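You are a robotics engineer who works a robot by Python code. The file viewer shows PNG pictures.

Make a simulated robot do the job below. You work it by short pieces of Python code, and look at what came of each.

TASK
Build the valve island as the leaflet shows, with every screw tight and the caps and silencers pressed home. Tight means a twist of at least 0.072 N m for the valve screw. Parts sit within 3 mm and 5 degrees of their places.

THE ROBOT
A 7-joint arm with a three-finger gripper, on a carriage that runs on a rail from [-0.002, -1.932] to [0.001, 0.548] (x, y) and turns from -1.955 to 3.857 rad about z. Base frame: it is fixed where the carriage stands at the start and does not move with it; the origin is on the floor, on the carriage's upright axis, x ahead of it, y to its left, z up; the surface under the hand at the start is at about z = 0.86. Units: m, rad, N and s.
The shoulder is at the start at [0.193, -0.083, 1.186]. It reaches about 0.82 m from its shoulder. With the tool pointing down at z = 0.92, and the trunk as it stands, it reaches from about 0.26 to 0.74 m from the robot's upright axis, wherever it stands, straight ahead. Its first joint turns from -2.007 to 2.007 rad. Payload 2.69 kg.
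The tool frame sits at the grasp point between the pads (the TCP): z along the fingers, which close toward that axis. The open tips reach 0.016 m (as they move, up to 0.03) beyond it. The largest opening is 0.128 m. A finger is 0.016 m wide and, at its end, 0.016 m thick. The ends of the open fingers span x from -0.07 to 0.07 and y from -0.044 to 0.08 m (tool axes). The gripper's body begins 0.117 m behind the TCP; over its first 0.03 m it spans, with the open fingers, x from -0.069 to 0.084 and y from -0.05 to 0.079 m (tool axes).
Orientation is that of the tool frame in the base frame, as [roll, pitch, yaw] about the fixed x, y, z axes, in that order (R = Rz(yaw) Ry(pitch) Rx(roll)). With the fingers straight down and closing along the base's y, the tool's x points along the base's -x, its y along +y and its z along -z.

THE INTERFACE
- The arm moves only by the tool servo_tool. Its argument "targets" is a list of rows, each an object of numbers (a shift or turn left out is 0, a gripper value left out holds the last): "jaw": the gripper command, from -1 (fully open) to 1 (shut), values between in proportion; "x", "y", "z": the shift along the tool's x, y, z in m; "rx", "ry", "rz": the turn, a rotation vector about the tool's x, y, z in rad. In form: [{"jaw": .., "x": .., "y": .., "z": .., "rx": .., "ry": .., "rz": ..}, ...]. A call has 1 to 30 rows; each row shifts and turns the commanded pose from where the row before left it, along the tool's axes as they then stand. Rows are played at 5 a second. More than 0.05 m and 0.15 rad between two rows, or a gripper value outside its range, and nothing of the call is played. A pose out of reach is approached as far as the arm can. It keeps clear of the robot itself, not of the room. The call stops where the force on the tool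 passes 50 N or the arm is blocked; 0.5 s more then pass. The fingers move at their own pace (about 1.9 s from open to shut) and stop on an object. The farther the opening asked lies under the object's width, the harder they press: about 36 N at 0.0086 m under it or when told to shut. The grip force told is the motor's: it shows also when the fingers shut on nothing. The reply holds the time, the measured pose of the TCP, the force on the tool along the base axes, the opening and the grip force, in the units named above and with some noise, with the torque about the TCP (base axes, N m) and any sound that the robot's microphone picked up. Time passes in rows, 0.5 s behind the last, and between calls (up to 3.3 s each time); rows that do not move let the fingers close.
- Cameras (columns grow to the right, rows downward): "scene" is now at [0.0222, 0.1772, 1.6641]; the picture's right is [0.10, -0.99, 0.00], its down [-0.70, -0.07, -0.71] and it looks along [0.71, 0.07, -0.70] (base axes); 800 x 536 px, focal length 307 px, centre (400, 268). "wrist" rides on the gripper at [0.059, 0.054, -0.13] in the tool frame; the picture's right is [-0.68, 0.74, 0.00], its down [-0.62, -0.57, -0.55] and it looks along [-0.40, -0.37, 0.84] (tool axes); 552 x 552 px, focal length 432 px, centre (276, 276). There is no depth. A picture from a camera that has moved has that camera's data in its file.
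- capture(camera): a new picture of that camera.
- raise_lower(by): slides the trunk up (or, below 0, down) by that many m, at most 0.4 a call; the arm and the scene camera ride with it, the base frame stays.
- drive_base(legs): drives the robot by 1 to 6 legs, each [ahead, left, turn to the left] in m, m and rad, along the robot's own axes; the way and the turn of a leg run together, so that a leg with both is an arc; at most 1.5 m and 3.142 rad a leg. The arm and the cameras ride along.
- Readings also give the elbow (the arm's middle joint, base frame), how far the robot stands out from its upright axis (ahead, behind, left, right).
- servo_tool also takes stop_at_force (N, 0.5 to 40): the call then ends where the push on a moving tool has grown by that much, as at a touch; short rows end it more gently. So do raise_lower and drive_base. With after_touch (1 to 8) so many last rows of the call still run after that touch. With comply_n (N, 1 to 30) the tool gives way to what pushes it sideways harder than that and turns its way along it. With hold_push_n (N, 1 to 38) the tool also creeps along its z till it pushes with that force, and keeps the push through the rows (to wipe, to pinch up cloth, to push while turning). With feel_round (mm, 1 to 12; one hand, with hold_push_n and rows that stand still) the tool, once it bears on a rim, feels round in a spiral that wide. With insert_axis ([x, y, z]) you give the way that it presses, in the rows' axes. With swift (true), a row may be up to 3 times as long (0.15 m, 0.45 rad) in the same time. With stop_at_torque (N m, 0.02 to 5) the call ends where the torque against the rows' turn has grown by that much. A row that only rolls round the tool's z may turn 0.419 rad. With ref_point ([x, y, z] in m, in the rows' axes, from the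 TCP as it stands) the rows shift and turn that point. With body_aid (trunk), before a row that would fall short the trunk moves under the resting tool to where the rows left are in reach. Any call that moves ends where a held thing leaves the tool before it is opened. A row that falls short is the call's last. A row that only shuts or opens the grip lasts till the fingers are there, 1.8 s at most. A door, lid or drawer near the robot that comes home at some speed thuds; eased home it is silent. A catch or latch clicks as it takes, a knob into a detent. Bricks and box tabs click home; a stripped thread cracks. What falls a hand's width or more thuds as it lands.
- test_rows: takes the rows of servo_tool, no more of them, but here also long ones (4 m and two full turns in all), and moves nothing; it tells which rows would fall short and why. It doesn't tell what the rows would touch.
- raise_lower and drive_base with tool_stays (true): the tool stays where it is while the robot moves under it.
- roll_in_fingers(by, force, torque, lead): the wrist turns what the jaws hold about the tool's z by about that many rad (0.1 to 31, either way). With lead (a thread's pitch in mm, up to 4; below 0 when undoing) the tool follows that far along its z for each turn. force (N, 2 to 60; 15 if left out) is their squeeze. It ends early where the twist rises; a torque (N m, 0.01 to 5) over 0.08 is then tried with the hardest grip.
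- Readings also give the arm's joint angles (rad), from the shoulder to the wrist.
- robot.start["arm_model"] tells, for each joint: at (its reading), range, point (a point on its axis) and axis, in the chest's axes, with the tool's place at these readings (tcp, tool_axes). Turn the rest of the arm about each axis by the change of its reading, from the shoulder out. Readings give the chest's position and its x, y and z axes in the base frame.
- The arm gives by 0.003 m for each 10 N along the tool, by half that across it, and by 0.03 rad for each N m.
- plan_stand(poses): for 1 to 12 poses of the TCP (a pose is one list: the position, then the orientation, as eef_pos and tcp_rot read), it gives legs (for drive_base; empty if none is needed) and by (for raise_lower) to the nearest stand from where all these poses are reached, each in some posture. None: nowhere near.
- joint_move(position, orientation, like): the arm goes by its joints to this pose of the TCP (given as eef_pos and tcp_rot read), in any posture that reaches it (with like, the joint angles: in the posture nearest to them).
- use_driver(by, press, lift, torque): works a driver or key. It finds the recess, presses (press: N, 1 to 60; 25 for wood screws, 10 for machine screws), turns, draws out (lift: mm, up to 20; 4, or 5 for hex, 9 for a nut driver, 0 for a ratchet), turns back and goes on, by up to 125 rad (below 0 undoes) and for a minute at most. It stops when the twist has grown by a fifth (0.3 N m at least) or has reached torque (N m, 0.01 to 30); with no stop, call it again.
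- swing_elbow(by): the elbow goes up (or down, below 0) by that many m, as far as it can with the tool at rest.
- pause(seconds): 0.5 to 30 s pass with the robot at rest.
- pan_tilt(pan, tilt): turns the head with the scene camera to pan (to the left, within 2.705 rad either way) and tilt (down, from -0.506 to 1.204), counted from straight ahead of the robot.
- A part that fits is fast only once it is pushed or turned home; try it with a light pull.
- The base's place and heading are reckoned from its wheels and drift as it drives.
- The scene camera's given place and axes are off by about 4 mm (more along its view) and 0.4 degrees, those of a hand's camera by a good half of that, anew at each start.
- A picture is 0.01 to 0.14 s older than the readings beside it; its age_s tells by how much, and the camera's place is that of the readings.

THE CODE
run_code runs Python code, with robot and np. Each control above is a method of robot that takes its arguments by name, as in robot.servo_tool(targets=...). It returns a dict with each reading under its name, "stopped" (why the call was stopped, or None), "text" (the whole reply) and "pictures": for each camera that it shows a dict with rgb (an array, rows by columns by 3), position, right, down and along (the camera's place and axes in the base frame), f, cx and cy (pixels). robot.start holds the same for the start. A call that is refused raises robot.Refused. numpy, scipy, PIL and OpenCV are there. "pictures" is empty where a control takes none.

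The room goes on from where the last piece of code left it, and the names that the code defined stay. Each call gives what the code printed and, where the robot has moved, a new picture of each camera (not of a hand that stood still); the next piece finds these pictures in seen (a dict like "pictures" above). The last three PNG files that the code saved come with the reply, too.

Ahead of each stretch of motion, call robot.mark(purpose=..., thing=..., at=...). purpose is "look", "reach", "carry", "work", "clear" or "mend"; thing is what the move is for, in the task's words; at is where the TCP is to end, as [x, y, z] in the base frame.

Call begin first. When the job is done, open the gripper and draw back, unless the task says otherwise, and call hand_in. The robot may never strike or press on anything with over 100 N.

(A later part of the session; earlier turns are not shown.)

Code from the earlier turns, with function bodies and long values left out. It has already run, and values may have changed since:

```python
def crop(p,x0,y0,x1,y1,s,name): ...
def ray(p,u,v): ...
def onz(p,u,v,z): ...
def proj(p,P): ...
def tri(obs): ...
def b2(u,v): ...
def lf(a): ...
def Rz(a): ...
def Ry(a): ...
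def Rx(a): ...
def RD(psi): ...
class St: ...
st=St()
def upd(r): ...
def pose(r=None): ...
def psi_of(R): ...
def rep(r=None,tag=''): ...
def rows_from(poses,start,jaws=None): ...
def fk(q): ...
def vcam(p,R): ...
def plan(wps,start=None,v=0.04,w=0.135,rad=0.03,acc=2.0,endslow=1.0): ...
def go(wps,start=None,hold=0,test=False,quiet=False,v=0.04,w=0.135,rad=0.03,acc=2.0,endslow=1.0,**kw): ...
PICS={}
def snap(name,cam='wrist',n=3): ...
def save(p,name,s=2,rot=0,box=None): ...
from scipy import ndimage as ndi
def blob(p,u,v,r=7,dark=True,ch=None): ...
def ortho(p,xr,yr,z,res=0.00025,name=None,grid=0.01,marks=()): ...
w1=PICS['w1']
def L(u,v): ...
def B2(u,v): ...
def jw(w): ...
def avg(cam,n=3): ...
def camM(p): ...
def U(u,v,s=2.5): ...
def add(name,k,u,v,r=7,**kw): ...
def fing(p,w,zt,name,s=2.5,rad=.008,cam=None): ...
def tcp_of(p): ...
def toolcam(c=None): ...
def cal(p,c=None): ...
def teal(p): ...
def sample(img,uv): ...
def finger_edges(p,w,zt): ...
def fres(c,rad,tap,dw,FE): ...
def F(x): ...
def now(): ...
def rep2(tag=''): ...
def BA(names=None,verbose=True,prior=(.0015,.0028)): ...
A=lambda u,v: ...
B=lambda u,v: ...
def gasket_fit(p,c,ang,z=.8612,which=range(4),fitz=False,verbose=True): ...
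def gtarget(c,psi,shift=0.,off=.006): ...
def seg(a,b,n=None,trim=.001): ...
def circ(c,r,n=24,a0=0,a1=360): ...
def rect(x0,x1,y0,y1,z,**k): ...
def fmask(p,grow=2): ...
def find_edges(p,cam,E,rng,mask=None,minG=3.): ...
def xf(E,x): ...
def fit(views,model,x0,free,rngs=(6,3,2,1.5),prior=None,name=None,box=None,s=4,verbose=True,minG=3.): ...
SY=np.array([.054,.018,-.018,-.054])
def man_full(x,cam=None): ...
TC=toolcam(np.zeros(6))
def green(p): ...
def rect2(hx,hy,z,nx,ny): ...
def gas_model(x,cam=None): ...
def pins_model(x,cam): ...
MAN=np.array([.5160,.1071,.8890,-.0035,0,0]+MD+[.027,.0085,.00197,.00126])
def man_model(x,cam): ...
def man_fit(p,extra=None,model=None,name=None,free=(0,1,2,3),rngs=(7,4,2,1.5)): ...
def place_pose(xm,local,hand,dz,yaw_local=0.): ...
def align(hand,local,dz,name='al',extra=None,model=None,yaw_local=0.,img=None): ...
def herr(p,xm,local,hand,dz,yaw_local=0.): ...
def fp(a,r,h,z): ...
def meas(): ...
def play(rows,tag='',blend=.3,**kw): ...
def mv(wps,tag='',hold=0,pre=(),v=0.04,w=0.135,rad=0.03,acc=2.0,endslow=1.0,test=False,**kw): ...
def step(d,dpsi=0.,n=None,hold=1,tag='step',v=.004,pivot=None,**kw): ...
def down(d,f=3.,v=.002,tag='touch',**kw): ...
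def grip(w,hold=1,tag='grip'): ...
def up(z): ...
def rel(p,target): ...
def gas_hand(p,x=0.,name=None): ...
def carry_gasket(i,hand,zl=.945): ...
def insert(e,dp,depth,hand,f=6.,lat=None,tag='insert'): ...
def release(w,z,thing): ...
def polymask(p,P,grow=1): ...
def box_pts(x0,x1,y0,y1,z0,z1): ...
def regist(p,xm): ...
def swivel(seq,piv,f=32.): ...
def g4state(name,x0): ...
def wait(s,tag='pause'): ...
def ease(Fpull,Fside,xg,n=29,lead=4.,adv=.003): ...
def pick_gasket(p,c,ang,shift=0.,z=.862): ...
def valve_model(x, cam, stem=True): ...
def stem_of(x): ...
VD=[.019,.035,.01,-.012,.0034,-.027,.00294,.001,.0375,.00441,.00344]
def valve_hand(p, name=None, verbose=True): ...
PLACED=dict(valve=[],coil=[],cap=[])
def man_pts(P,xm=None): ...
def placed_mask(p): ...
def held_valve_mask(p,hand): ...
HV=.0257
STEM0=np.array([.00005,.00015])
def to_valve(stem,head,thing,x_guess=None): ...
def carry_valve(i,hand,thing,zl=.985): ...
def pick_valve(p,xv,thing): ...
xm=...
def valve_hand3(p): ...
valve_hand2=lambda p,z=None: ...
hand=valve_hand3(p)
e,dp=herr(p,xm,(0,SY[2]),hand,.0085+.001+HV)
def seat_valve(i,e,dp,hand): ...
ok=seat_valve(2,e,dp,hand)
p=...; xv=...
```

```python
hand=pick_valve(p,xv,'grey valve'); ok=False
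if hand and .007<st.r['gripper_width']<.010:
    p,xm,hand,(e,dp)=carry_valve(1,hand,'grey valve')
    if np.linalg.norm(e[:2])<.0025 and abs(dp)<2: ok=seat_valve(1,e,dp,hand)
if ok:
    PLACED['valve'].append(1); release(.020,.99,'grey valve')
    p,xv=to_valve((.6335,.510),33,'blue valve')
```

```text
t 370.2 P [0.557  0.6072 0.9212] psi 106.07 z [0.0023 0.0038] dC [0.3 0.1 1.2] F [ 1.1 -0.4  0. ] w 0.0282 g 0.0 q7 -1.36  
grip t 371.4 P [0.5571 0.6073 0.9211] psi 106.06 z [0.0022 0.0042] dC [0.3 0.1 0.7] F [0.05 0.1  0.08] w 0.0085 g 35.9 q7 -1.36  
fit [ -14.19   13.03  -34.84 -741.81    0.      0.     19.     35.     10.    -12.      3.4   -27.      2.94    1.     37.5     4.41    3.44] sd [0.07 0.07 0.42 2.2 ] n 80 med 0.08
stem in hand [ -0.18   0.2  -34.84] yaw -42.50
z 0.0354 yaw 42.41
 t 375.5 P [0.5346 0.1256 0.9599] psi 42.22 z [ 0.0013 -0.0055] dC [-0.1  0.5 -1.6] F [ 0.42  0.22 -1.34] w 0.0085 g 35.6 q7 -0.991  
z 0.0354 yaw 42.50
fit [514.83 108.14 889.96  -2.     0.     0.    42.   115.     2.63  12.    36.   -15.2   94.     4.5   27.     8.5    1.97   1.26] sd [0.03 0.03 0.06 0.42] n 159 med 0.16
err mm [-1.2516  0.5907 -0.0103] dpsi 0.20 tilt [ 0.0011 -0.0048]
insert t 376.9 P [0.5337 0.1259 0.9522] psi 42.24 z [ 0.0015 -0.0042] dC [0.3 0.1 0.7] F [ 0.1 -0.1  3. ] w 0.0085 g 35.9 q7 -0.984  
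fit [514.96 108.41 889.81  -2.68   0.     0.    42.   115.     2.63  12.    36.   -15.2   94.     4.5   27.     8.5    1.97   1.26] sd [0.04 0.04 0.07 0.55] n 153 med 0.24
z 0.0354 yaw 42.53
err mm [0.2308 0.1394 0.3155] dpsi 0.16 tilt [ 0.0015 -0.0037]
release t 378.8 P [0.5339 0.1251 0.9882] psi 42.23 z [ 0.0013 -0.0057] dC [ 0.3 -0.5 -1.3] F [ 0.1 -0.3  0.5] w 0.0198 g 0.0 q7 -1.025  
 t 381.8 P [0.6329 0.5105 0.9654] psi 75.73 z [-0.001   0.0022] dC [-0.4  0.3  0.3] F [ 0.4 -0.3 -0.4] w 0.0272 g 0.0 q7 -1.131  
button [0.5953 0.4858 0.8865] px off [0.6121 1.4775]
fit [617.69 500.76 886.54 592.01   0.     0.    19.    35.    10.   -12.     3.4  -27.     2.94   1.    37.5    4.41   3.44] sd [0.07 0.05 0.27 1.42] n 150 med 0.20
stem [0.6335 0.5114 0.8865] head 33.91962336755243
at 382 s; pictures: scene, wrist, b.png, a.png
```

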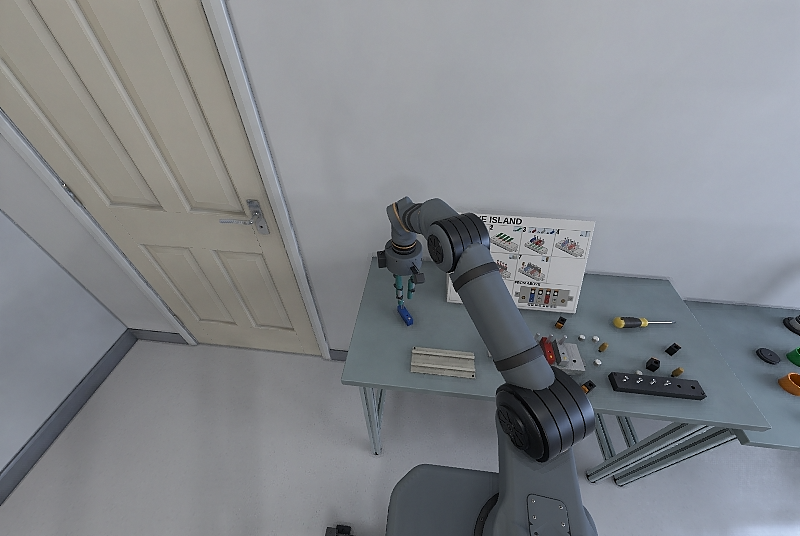

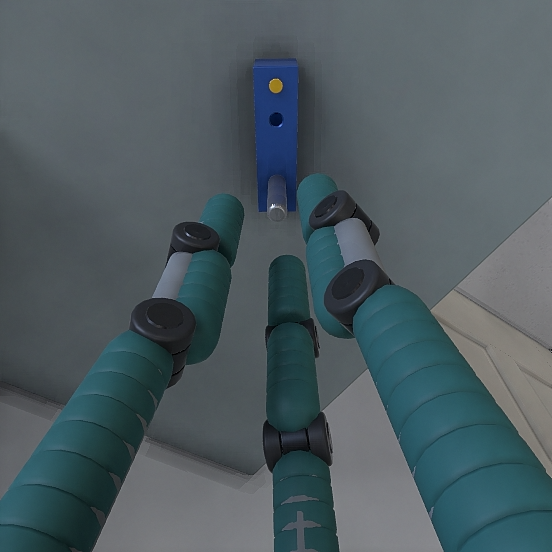

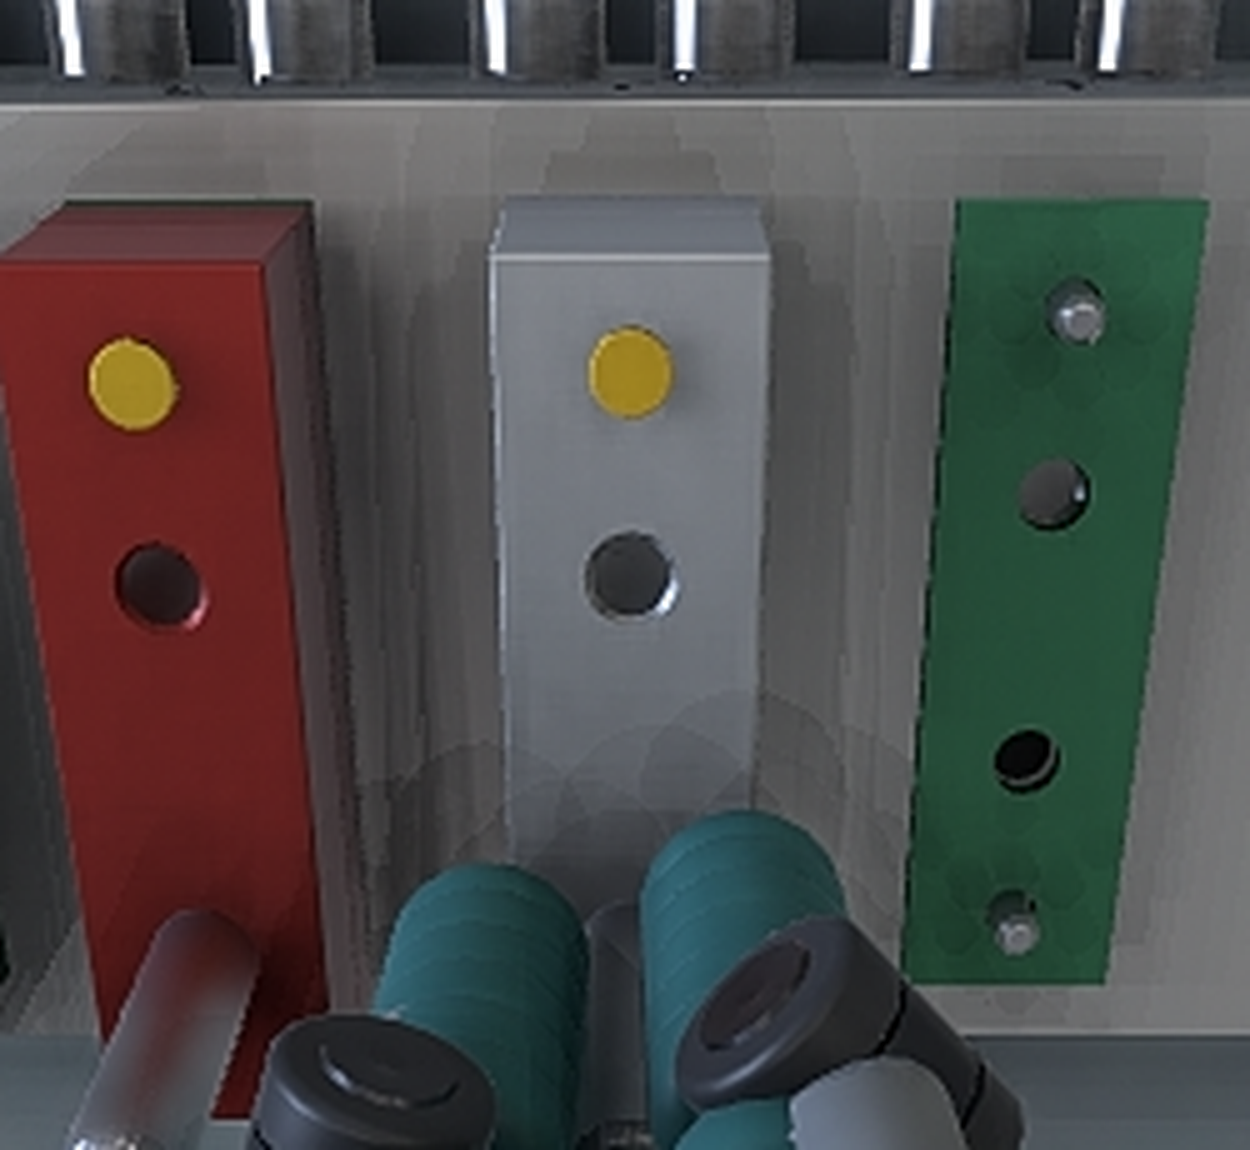

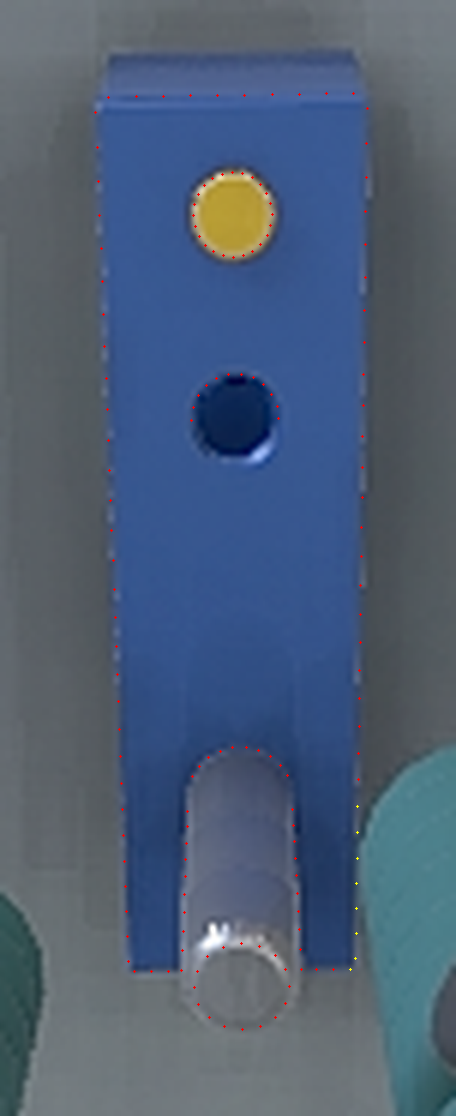

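```python
hand=pick_valve(p,xv,'blue valve'); ok=False
if hand and .007<st.r['gripper_width']<.010:
    p,xm,hand,(e,dp)=carry_valve(0,hand,'blue valve')
    if np.linalg.norm(e[:2])<.0025 and abs(dp)<2: ok=seat_valve(0,e,dp,hand)
print(ok)
if ok: PLACED['valve'].append(0)
save(PICS['w1'],'c.png',10,0,(45,125,190,290))
```

```text
t 383.2 P [0.6334 0.5114 0.9198] psi 76.50 z [-0.0026  0.0009] dC [-0.3  0.1  0.5] F [0.4 0.1 1. ] w 0.0272 g 0.0 q7 -1.108  
grip t 384.4 P [0.6333 0.5114 0.9197] psi 76.49 z [-0.0024  0.0012] dC [-0.3  0.1  0.3] F [ 0.31 -0.23  0.08] w 0.0083 g 36.0 q7 -1.107  
fit [ -14.08   12.83  -34.93 -735.01    0.      0.     19.     35.     10.    -12.      3.4   -27.      2.94    1.     37.5     4.41    3.44] sd [0.14 0.13 0.68 3.02] n 80 med 0.30
stem in hand [  0.01   0.09 -34.93] yaw -42.11
z 0.0352 yaw 42.14
 t 387.7 P [0.5349 0.1594 0.961 ] psi 42.27 z [-0.0002 -0.0026] dC [ 0.1 -1.  -0.7] F [ 0.06 -0.13 -1.54] w 0.0083 g 35.6 q7 -0.911  
z 0.0349 yaw 42.36
fit [515.49 106.3  888.27  -2.23   0.     0.    42.   115.     2.63  12.    36.   -15.2   94.     4.5   27.     8.5    1.97   1.26] sd [0.06 0.13 0.43 0.66] n 102 med 0.19
err mm [-0.6198  1.799  -2.364 ] dpsi 0.01 tilt [ 0.0006 -0.0033]
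insert t 389.5 P [0.5344 0.1614 0.9517] psi 42.29 z [ 0.0004 -0.0032] dC [ 0.  -0.5 -0.1] F [-0.3  0.   0.2] w 0.0083 g 35.8 q7 -0.894 STOP: stopped in row 5: the force on the tool changed by as much as was asked; the commanded pose now lies on the row's line, as far along as the tool got 
fit [515.68 107.37 888.64  -1.45   0.     0.    42.   115.     2.63  12.    36.   -15.2   94.     4.5   27.     8.5    1.97   1.26] sd [0.07 0.14 0.45 0.68] n 99 med 0.19
z 0.0349 yaw 42.41
err mm [-0.0753 -0.4654  0.1242] dpsi 0.07 tilt [ 0.0018 -0.0046]
True
at 390 s; pictures: scene, wrist, a.png, b.png, c.png
```

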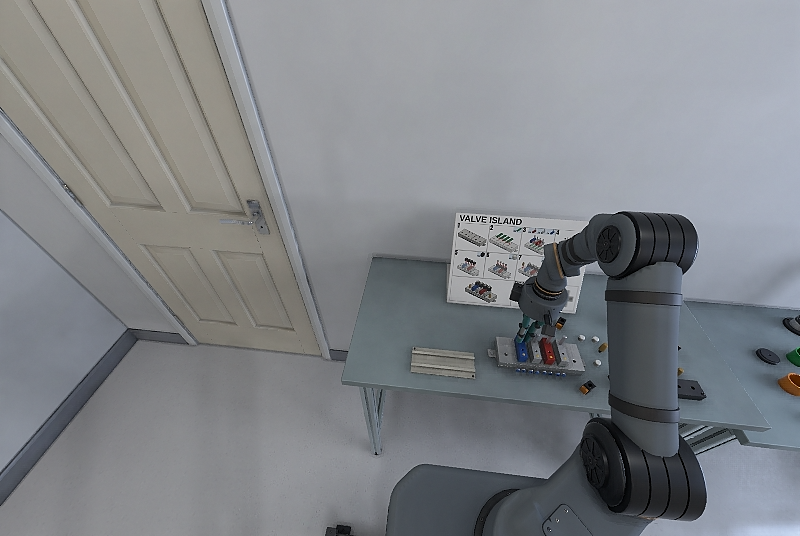

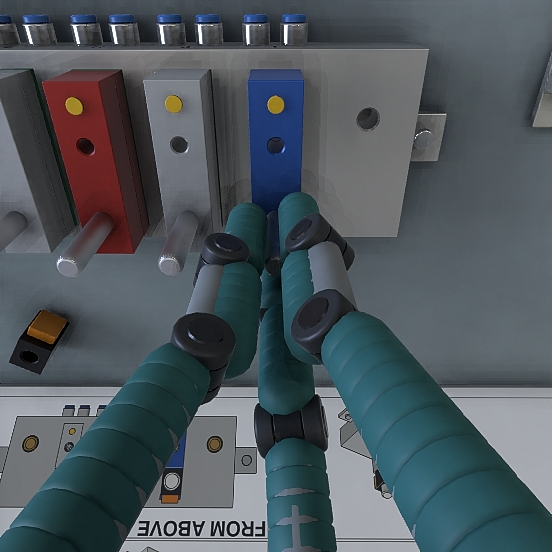

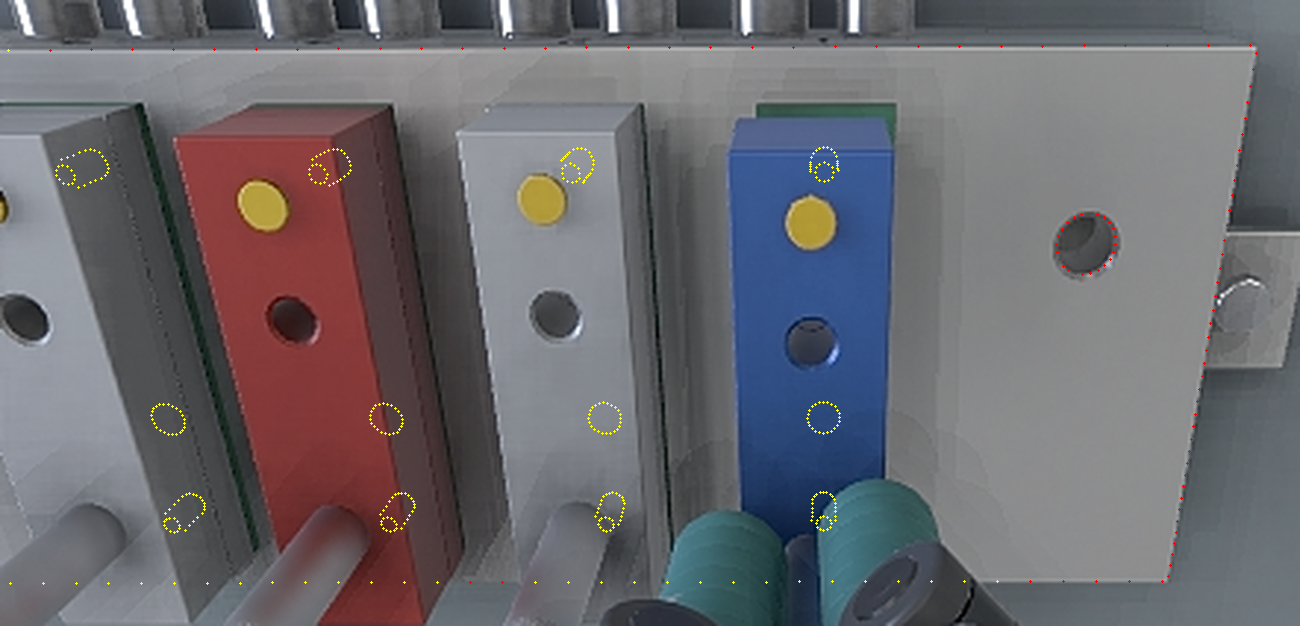

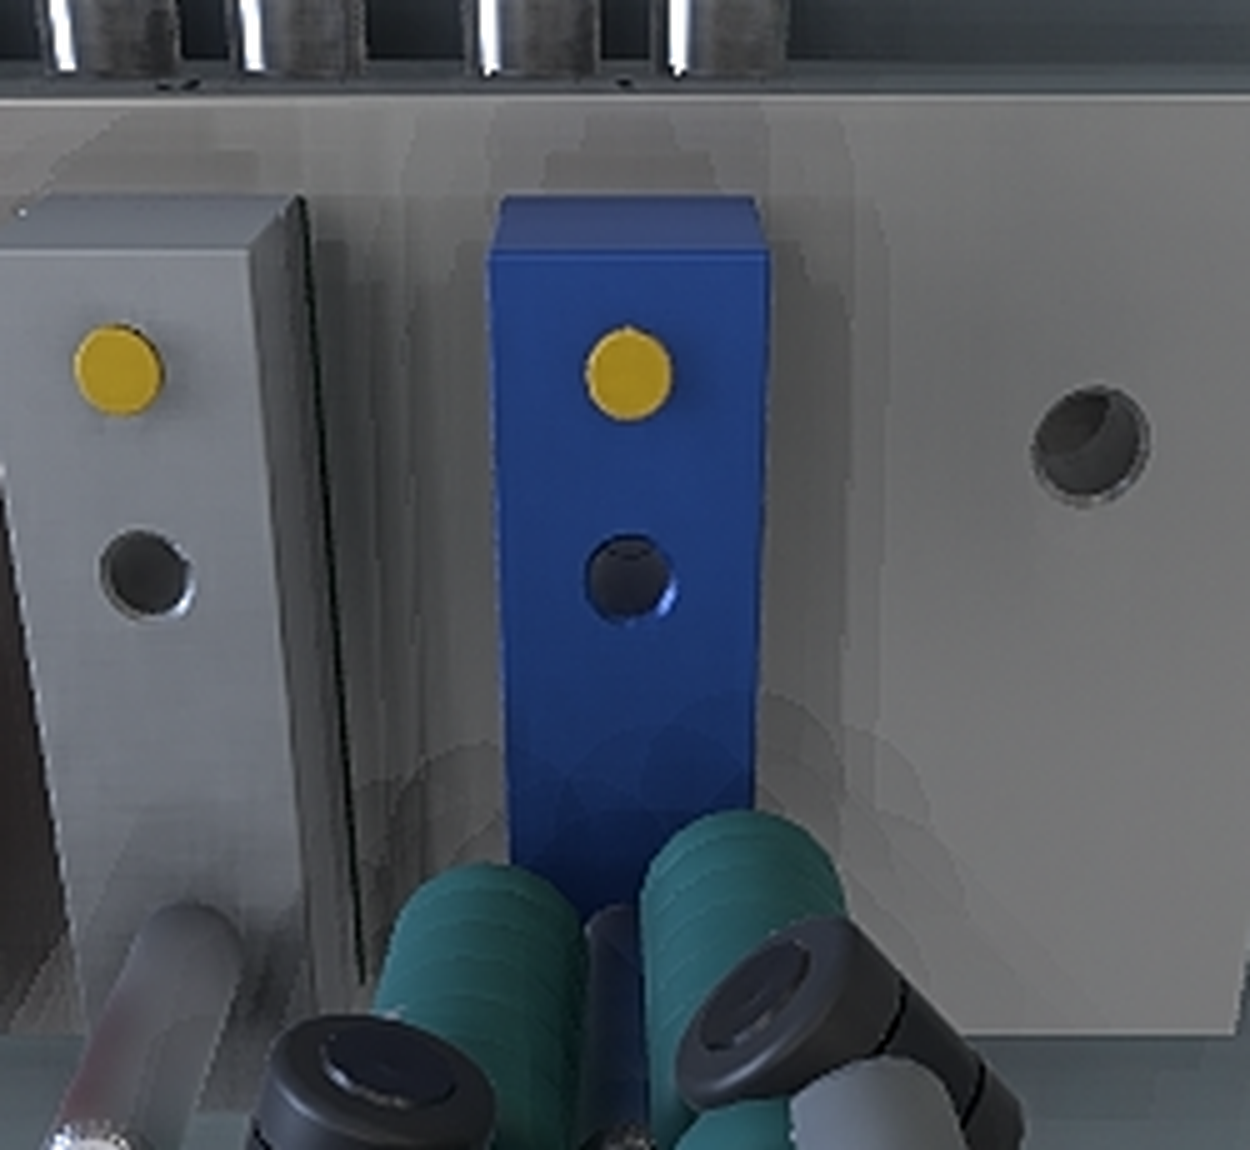

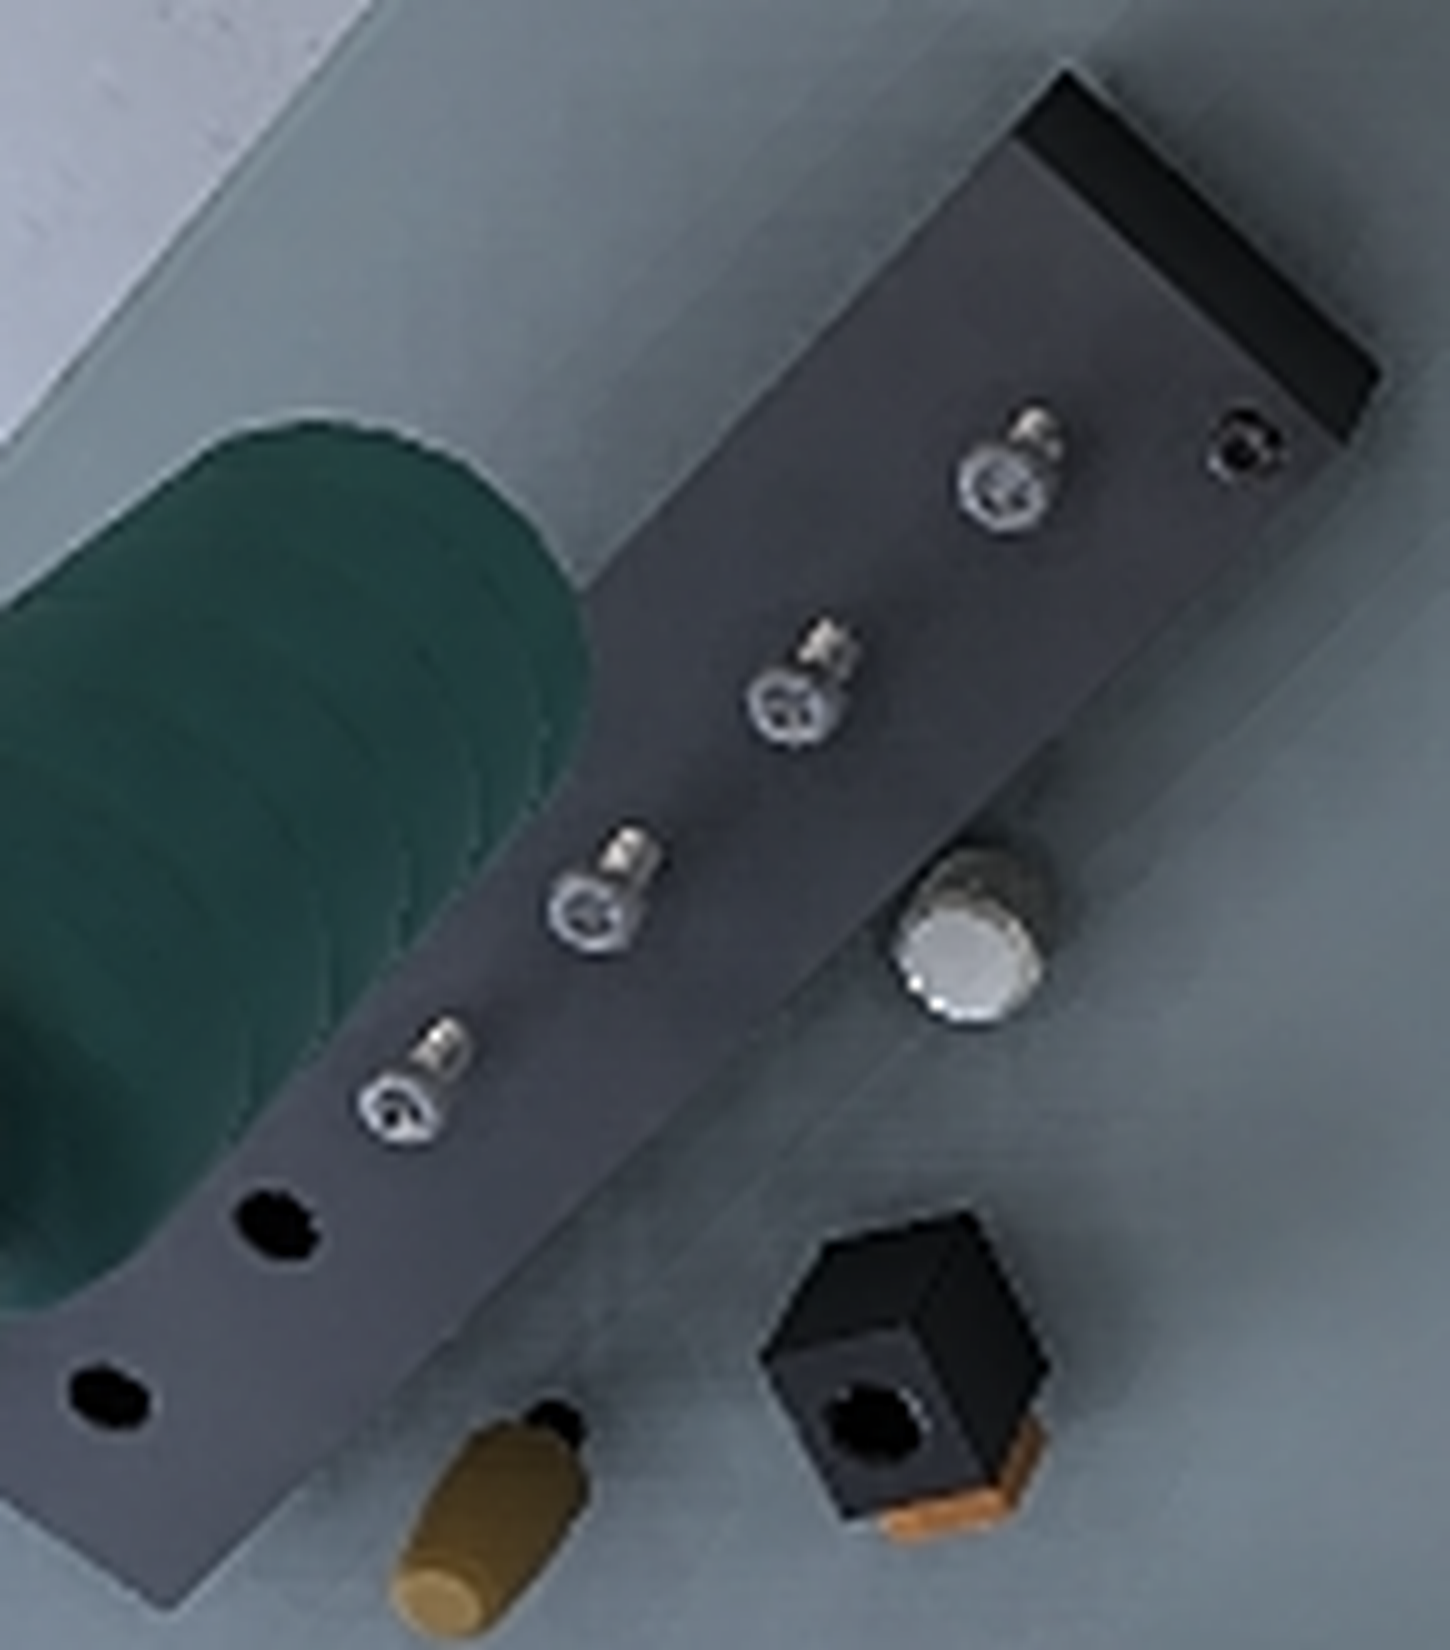

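```python
w0=PICS['w0']
C=lambda u,v:(w1,45+u/10,125+v/10); A=lambda u,v:(w0,150+u/3,v/3)
print('s3',tri([C(590,912),A(462,32)]),'s4',tri([C(397,1108),A(369,127)]),'s1',tri([C(1000,487),(PICS['h1'],24/2.5,796/2.5)]))
print('holes',tri([C(278,1225),A(285,211)]),tri([C(110,1397),A(207,292)]))
print('sil',tri([C(437,1600),A(338,362)]),'cap',tri([C(968,965),A(553,98)]))
for u,v in[(1000,487),(790,705),(590,912),(397,1108)]: print(onz(*C(u,v),.898))
p=PICS['vc']; save(p,'a.png',6,0,(160,180,380,470))
save(PICS['leaf1'],'b.png',20,0,(50,385,90,420))
```

```text
s3 (array([ 0.4601, -0.1755,  0.8975]), [0.00104, 0.00104]) s4 (array([ 0.4597, -0.2103,  0.8986]), [0.00102, 0.00102]) s1 (array([ 0.4598, -0.1048,  0.8986]), [0.00064, 0.00064])
holes (array([ 0.4601, -0.2459,  0.8817]), [0.00095, 0.00095]) (array([ 0.4599, -0.2805,  0.8823]), [0.00101, 0.00101])
sil (array([ 0.5005, -0.2614,  0.9004]), [0.00117, 0.00117]) cap (array([ 0.494 , -0.1658,  0.8712]), [0.00025, 0.00025])
[ 0.4592 -0.1051  0.898 ]
[ 0.4591 -0.14    0.898 ]
[ 0.4591 -0.1751  0.898 ]
[ 0.4587 -0.2106  0.898 ]
at 390 s; pictures: a.png, b.png
```

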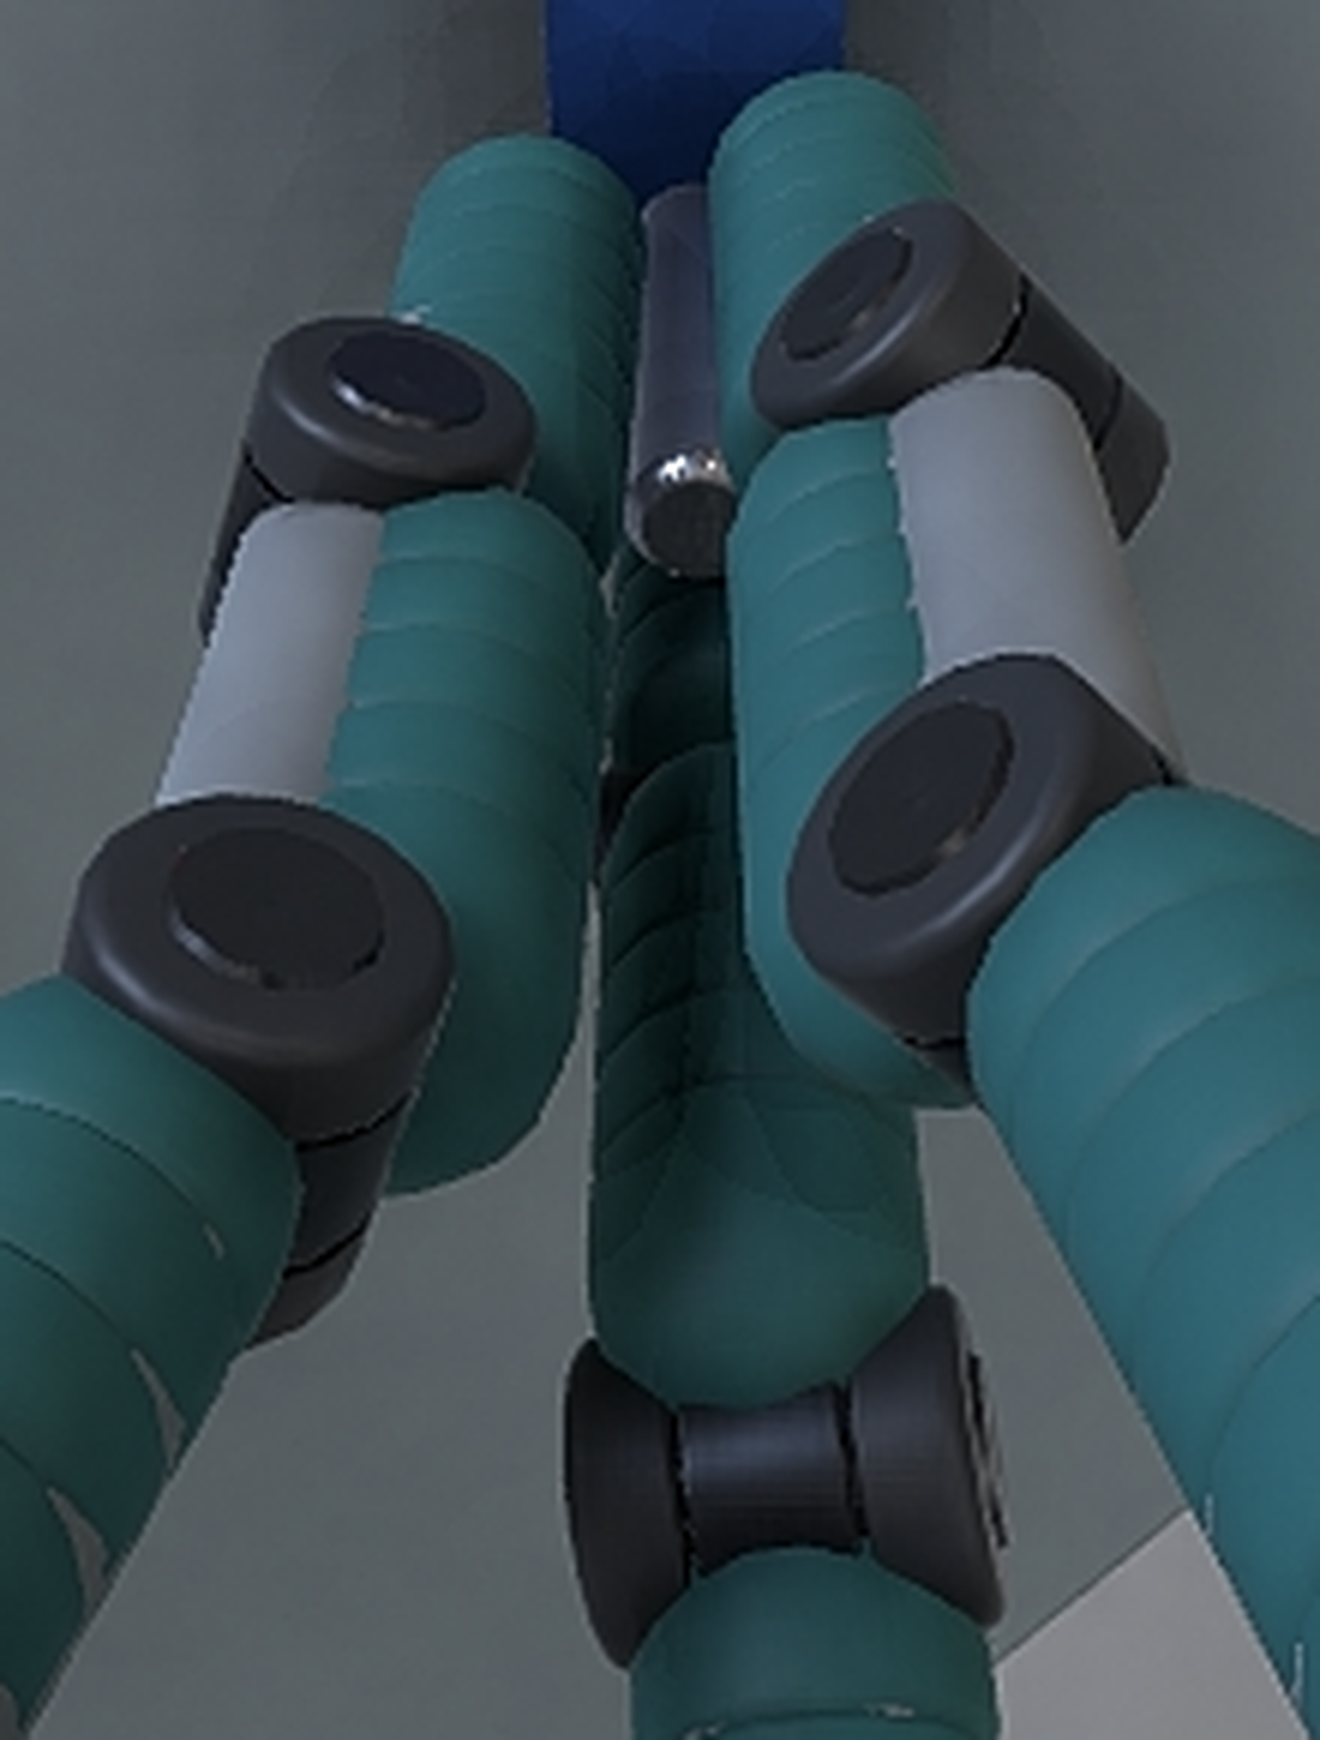

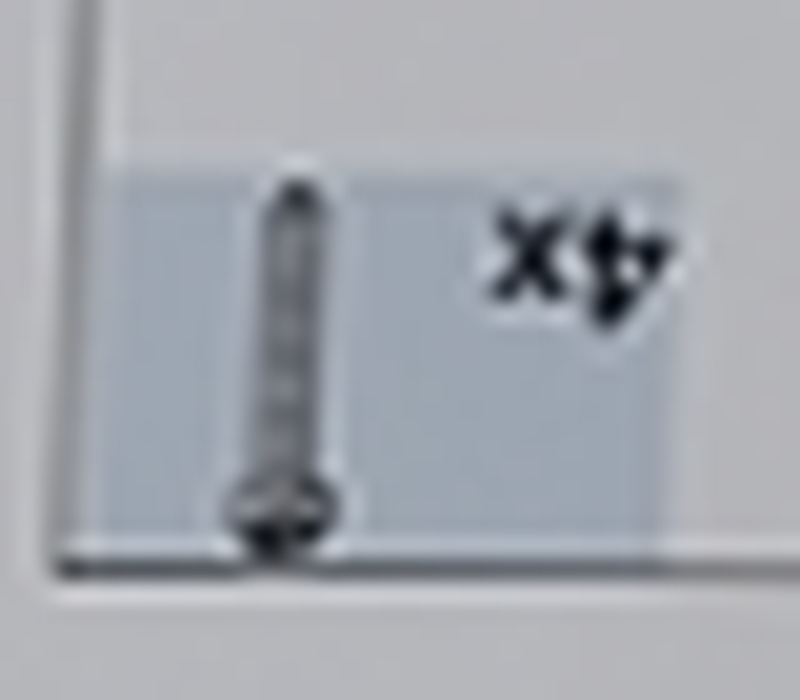

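```python
robot.mark(purpose='clear',thing='blue valve',at=list(up(1.003)))
mv([(up(1.003),st.C[1])],pre=[dict(jaw=jw(.020))],acc=1.5,tag='release')
robot.mark(purpose='reach',thing='screw',at=[.4595,-.105,.925])
pm0,Rm0=meas(); dC=(st.C[0]-pm0,st.C[1]@Rm0.T)
r=upd(robot.drive_base(legs=[[0,-0.27,0]])); print(r['text'])
pm,Rm=meas(); st.C=(pm+dC[0],dC[1]@Rm)
p=snap('d1'); s=snap('s6','scene')
mv([([.4595,-.105,.975],RD(42.6),jw(.022)),([.4595,-.105,.945],RD(42.6))],hold=1,endslow=1.3)
p=snap('sc1'); save(p,'a.png',2.5); save(PICS['d1'],'b.png',2.5)
```

```text
release t 391.0 P [0.5332 0.1631 1.002 ] psi 41.75 z [-0.0009 -0.0029] dC [-0.8  0.8 -0.7] F [ 0.1  0.7 -0.7] w 0.0194 g 0.1 q7 -0.937  
clock: 393.3
eef_pos: [0.5334, -0.1096, 1.0018]
tcp_rot: [-3.14, -0.001, -2.409]
wrist_force: [-0.6, 0.0, 0.1]
torque: [0.03, 0.03, 0.02]
gripper_width: 0.0194
grasp_force: 0.1
joint angles: [0.867, -0.88, 0.59, 1.815, -0.229, 0.857, -0.935]
elbow: [0.3497, -0.1124, 1.4302]
trunk travel left (down, up): [-0.829, 0.161]
robot x, y, heading: [0.0005, 0.0002, 0.005]
stands out: [0.603, 0.219, 0.755, 2.147]
chest position: [-0.0011, 0.0039, 1.2117]
chest axes: [[1.0, 0.0076, 0.0], [-0.0076, 1.0, 0.0007], [0.0, -0.0007, 1.0]]
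head pan, tilt: [0.103, 0.777]
 t 395.1 P [ 0.4583 -0.104   0.9437] psi 42.48 z [-0.0012 -0.0001] dC [-0.9  0.7 -0.9] F [ 0.2  0.4 -0.6] w 0.0221 g 0.2 q7 -0.782
at 395 s; pictures: scene, wrist, a.png, b.png
```

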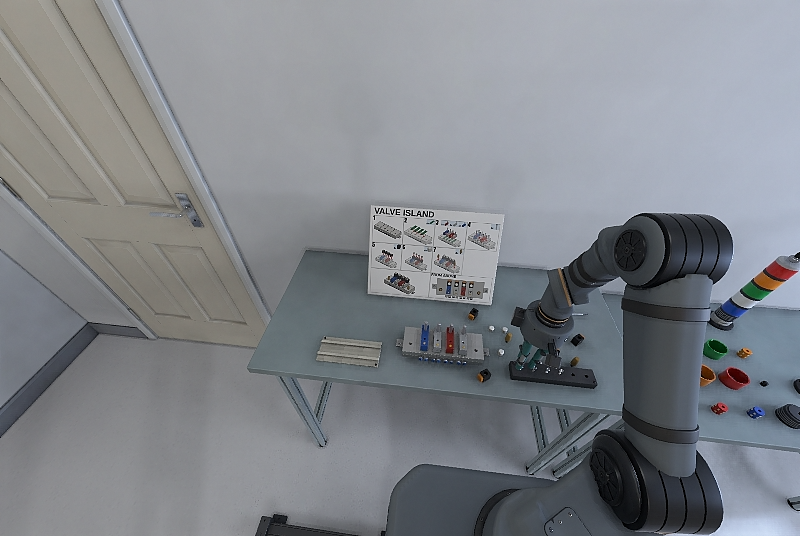

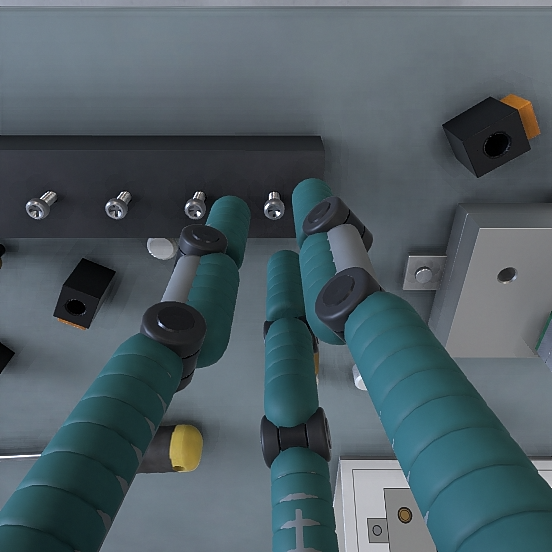

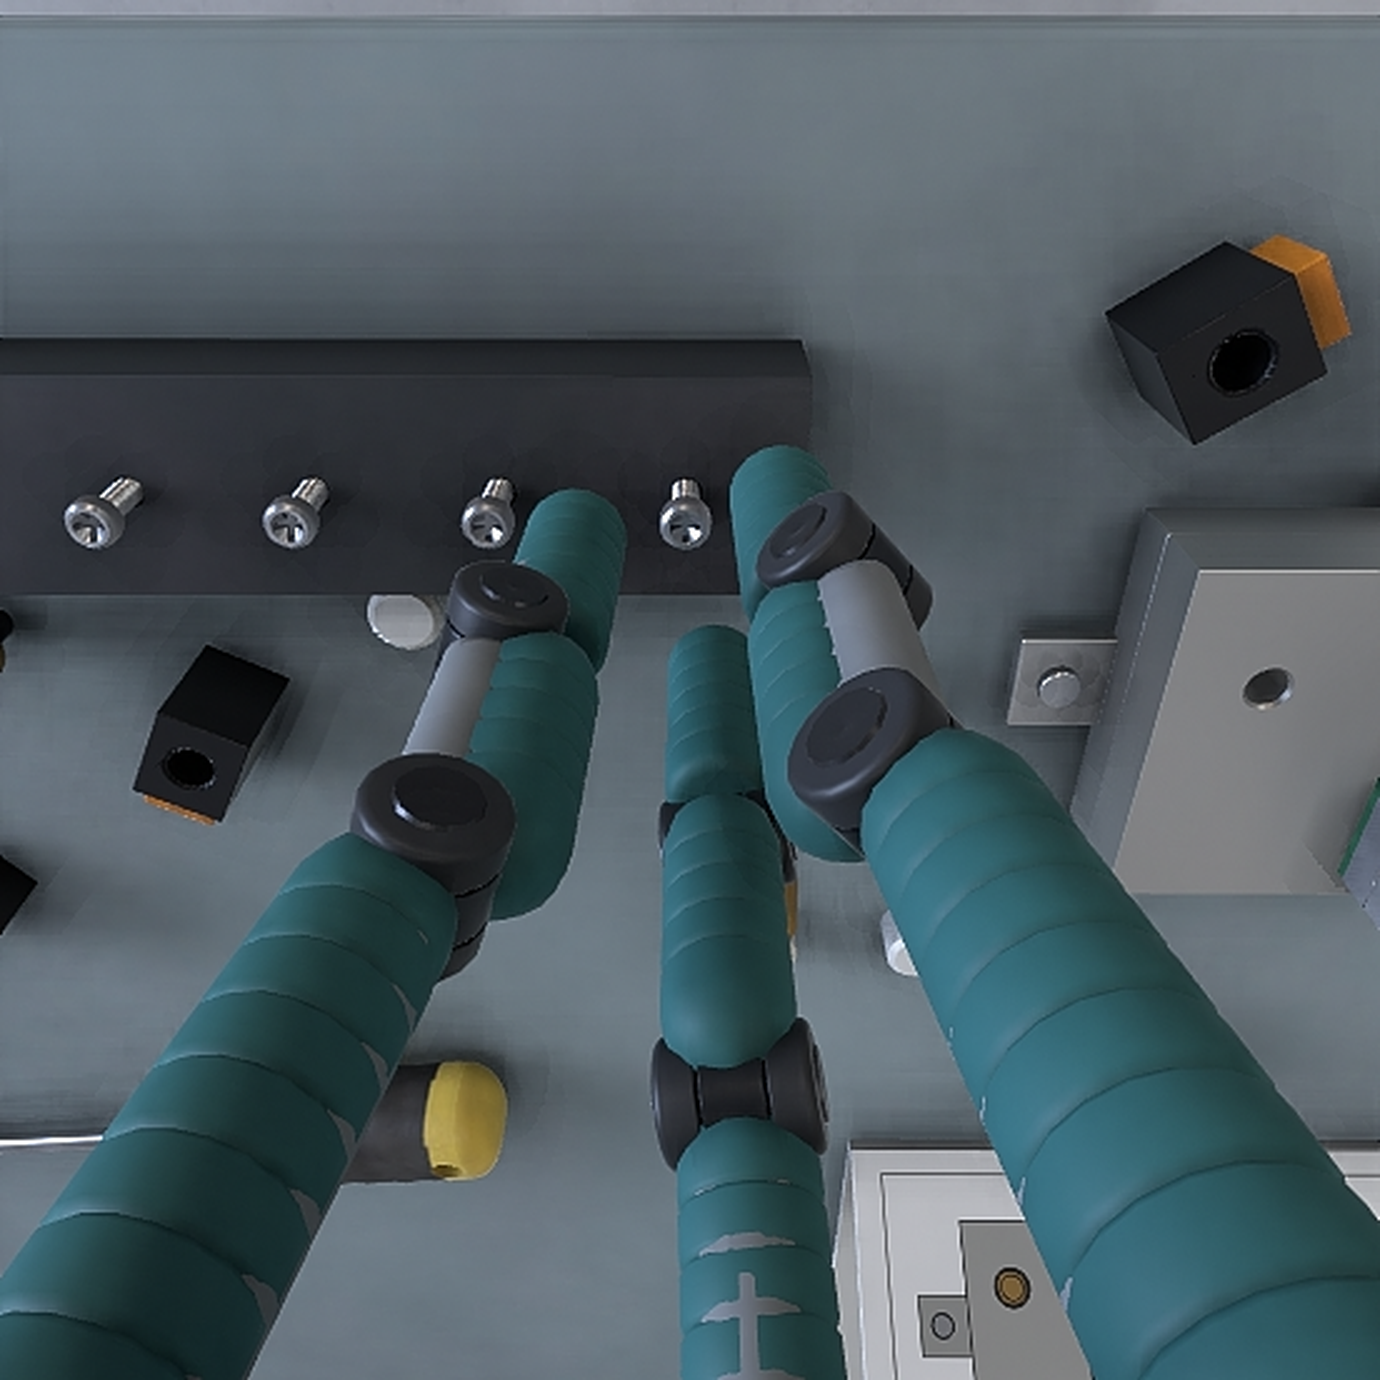

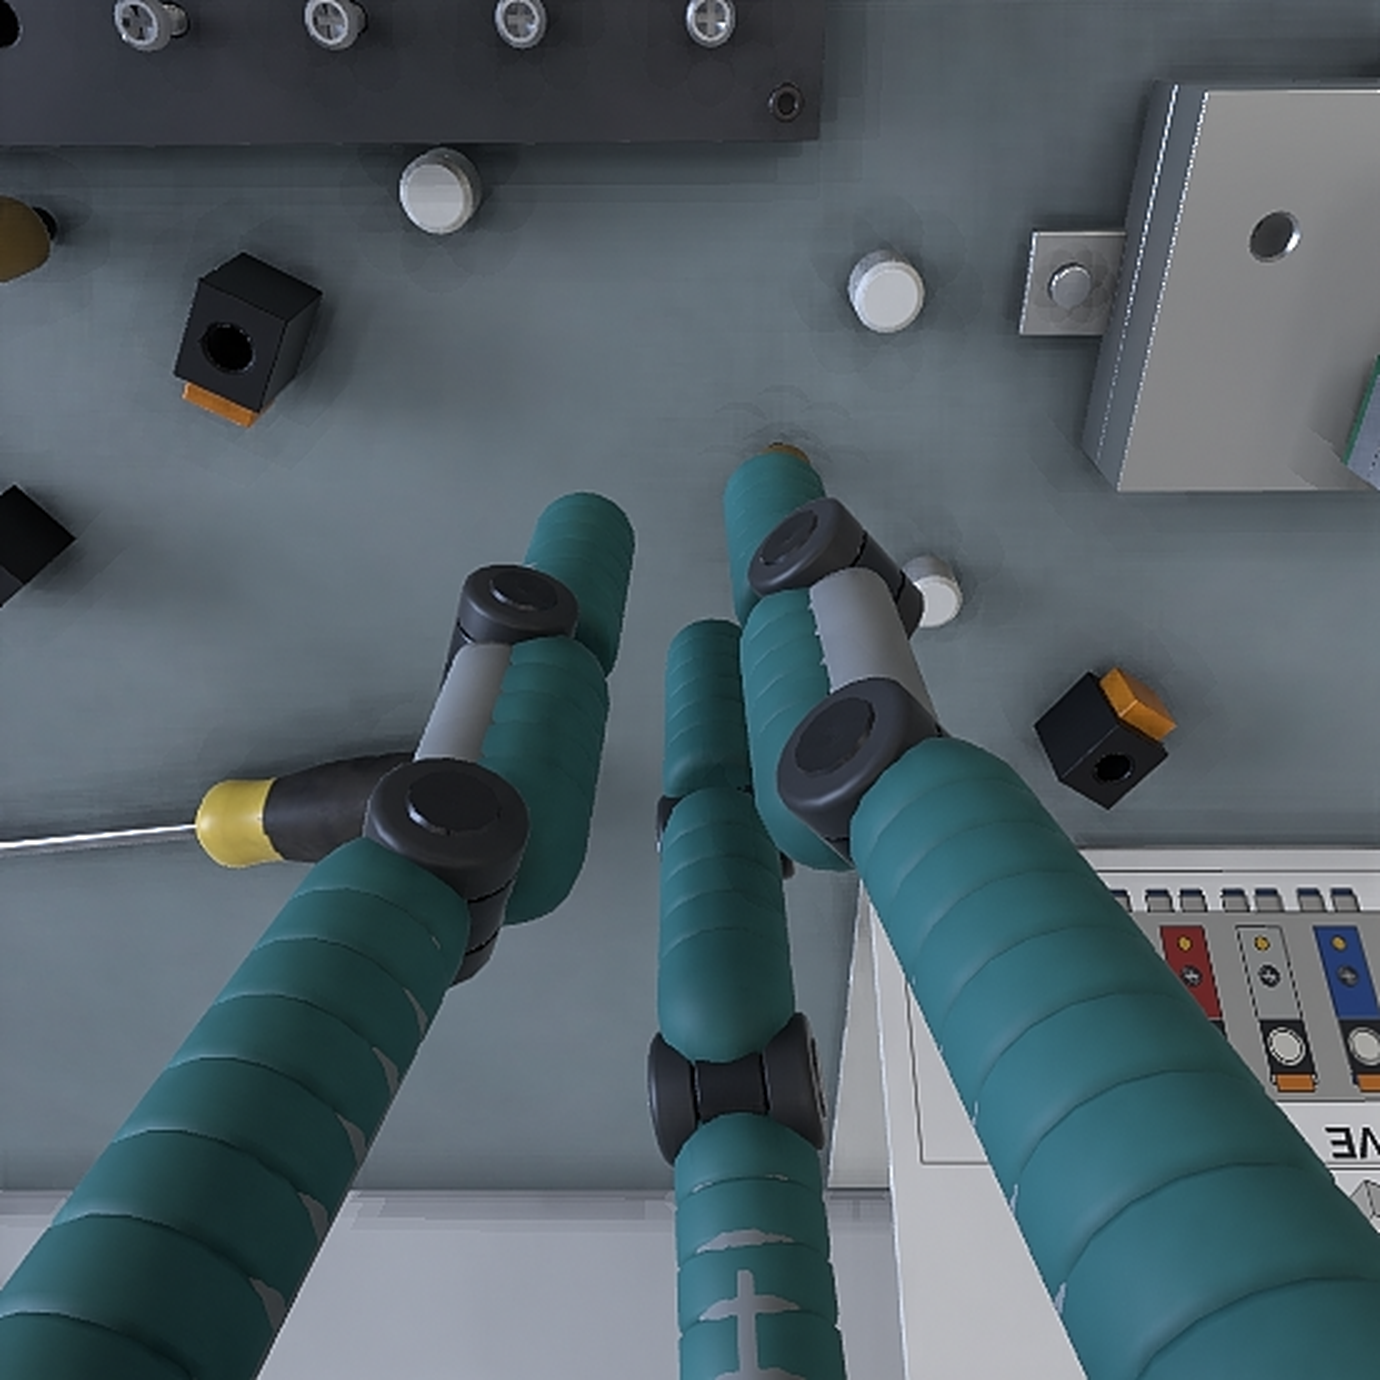

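```python
d1=PICS['d1']; sc1=PICS['sc1']
def man_edges(x,cam): return man_full(x)
XM={}
for k in['d1','sc1']: XM[k]=man_fit(PICS[k],placed_mask(PICS[k]),man_edges,rngs=(10,6,3,1.5),name=k+'.png')
for a,b in[((685,528),(710,20)),((487,528),(521,20)),((287,527),(329,19)),((88,527),(138,22))]:
    print(tri([(sc1,a[0]/2.5,a[1]/2.5),(d1,b[0]/2.5,b[1]/2.5)]))
save(sc1,'a.png',10,0,(15,180,135,230)); 
print(tcp_of(sc1)[0])
```

```text
fit [516.16 105.88 889.37  -3.63   0.     0.    42.   115.     2.63  12.    36.   -15.2   94.     4.5   27.     8.5    1.97   1.26] sd [0.18 0.15 0.34 1.53] n 82 med 0.12
fit [514.04 107.97 889.69  -1.24   0.     0.    42.   115.     2.63  12.    36.   -15.2   94.     4.5   27.     8.5    1.97   1.26] sd [0.35 0.25 0.47 1.7 ] n 75 med 0.14
(array([ 0.4608, -0.1056,  0.8949]), [0.00091, 0.00091])
(array([ 0.4605, -0.141 ,  0.8955]), [0.00069, 0.00069])
(array([ 0.46  , -0.1766,  0.896 ]), [0.00062, 0.00062])
(array([ 0.4601, -0.2125,  0.8956]), [0.00056, 0.00056])
[ 0.4584 -0.1038  0.9439]
at 395 s; pictures: d1.png, sc1.png, a.png
```

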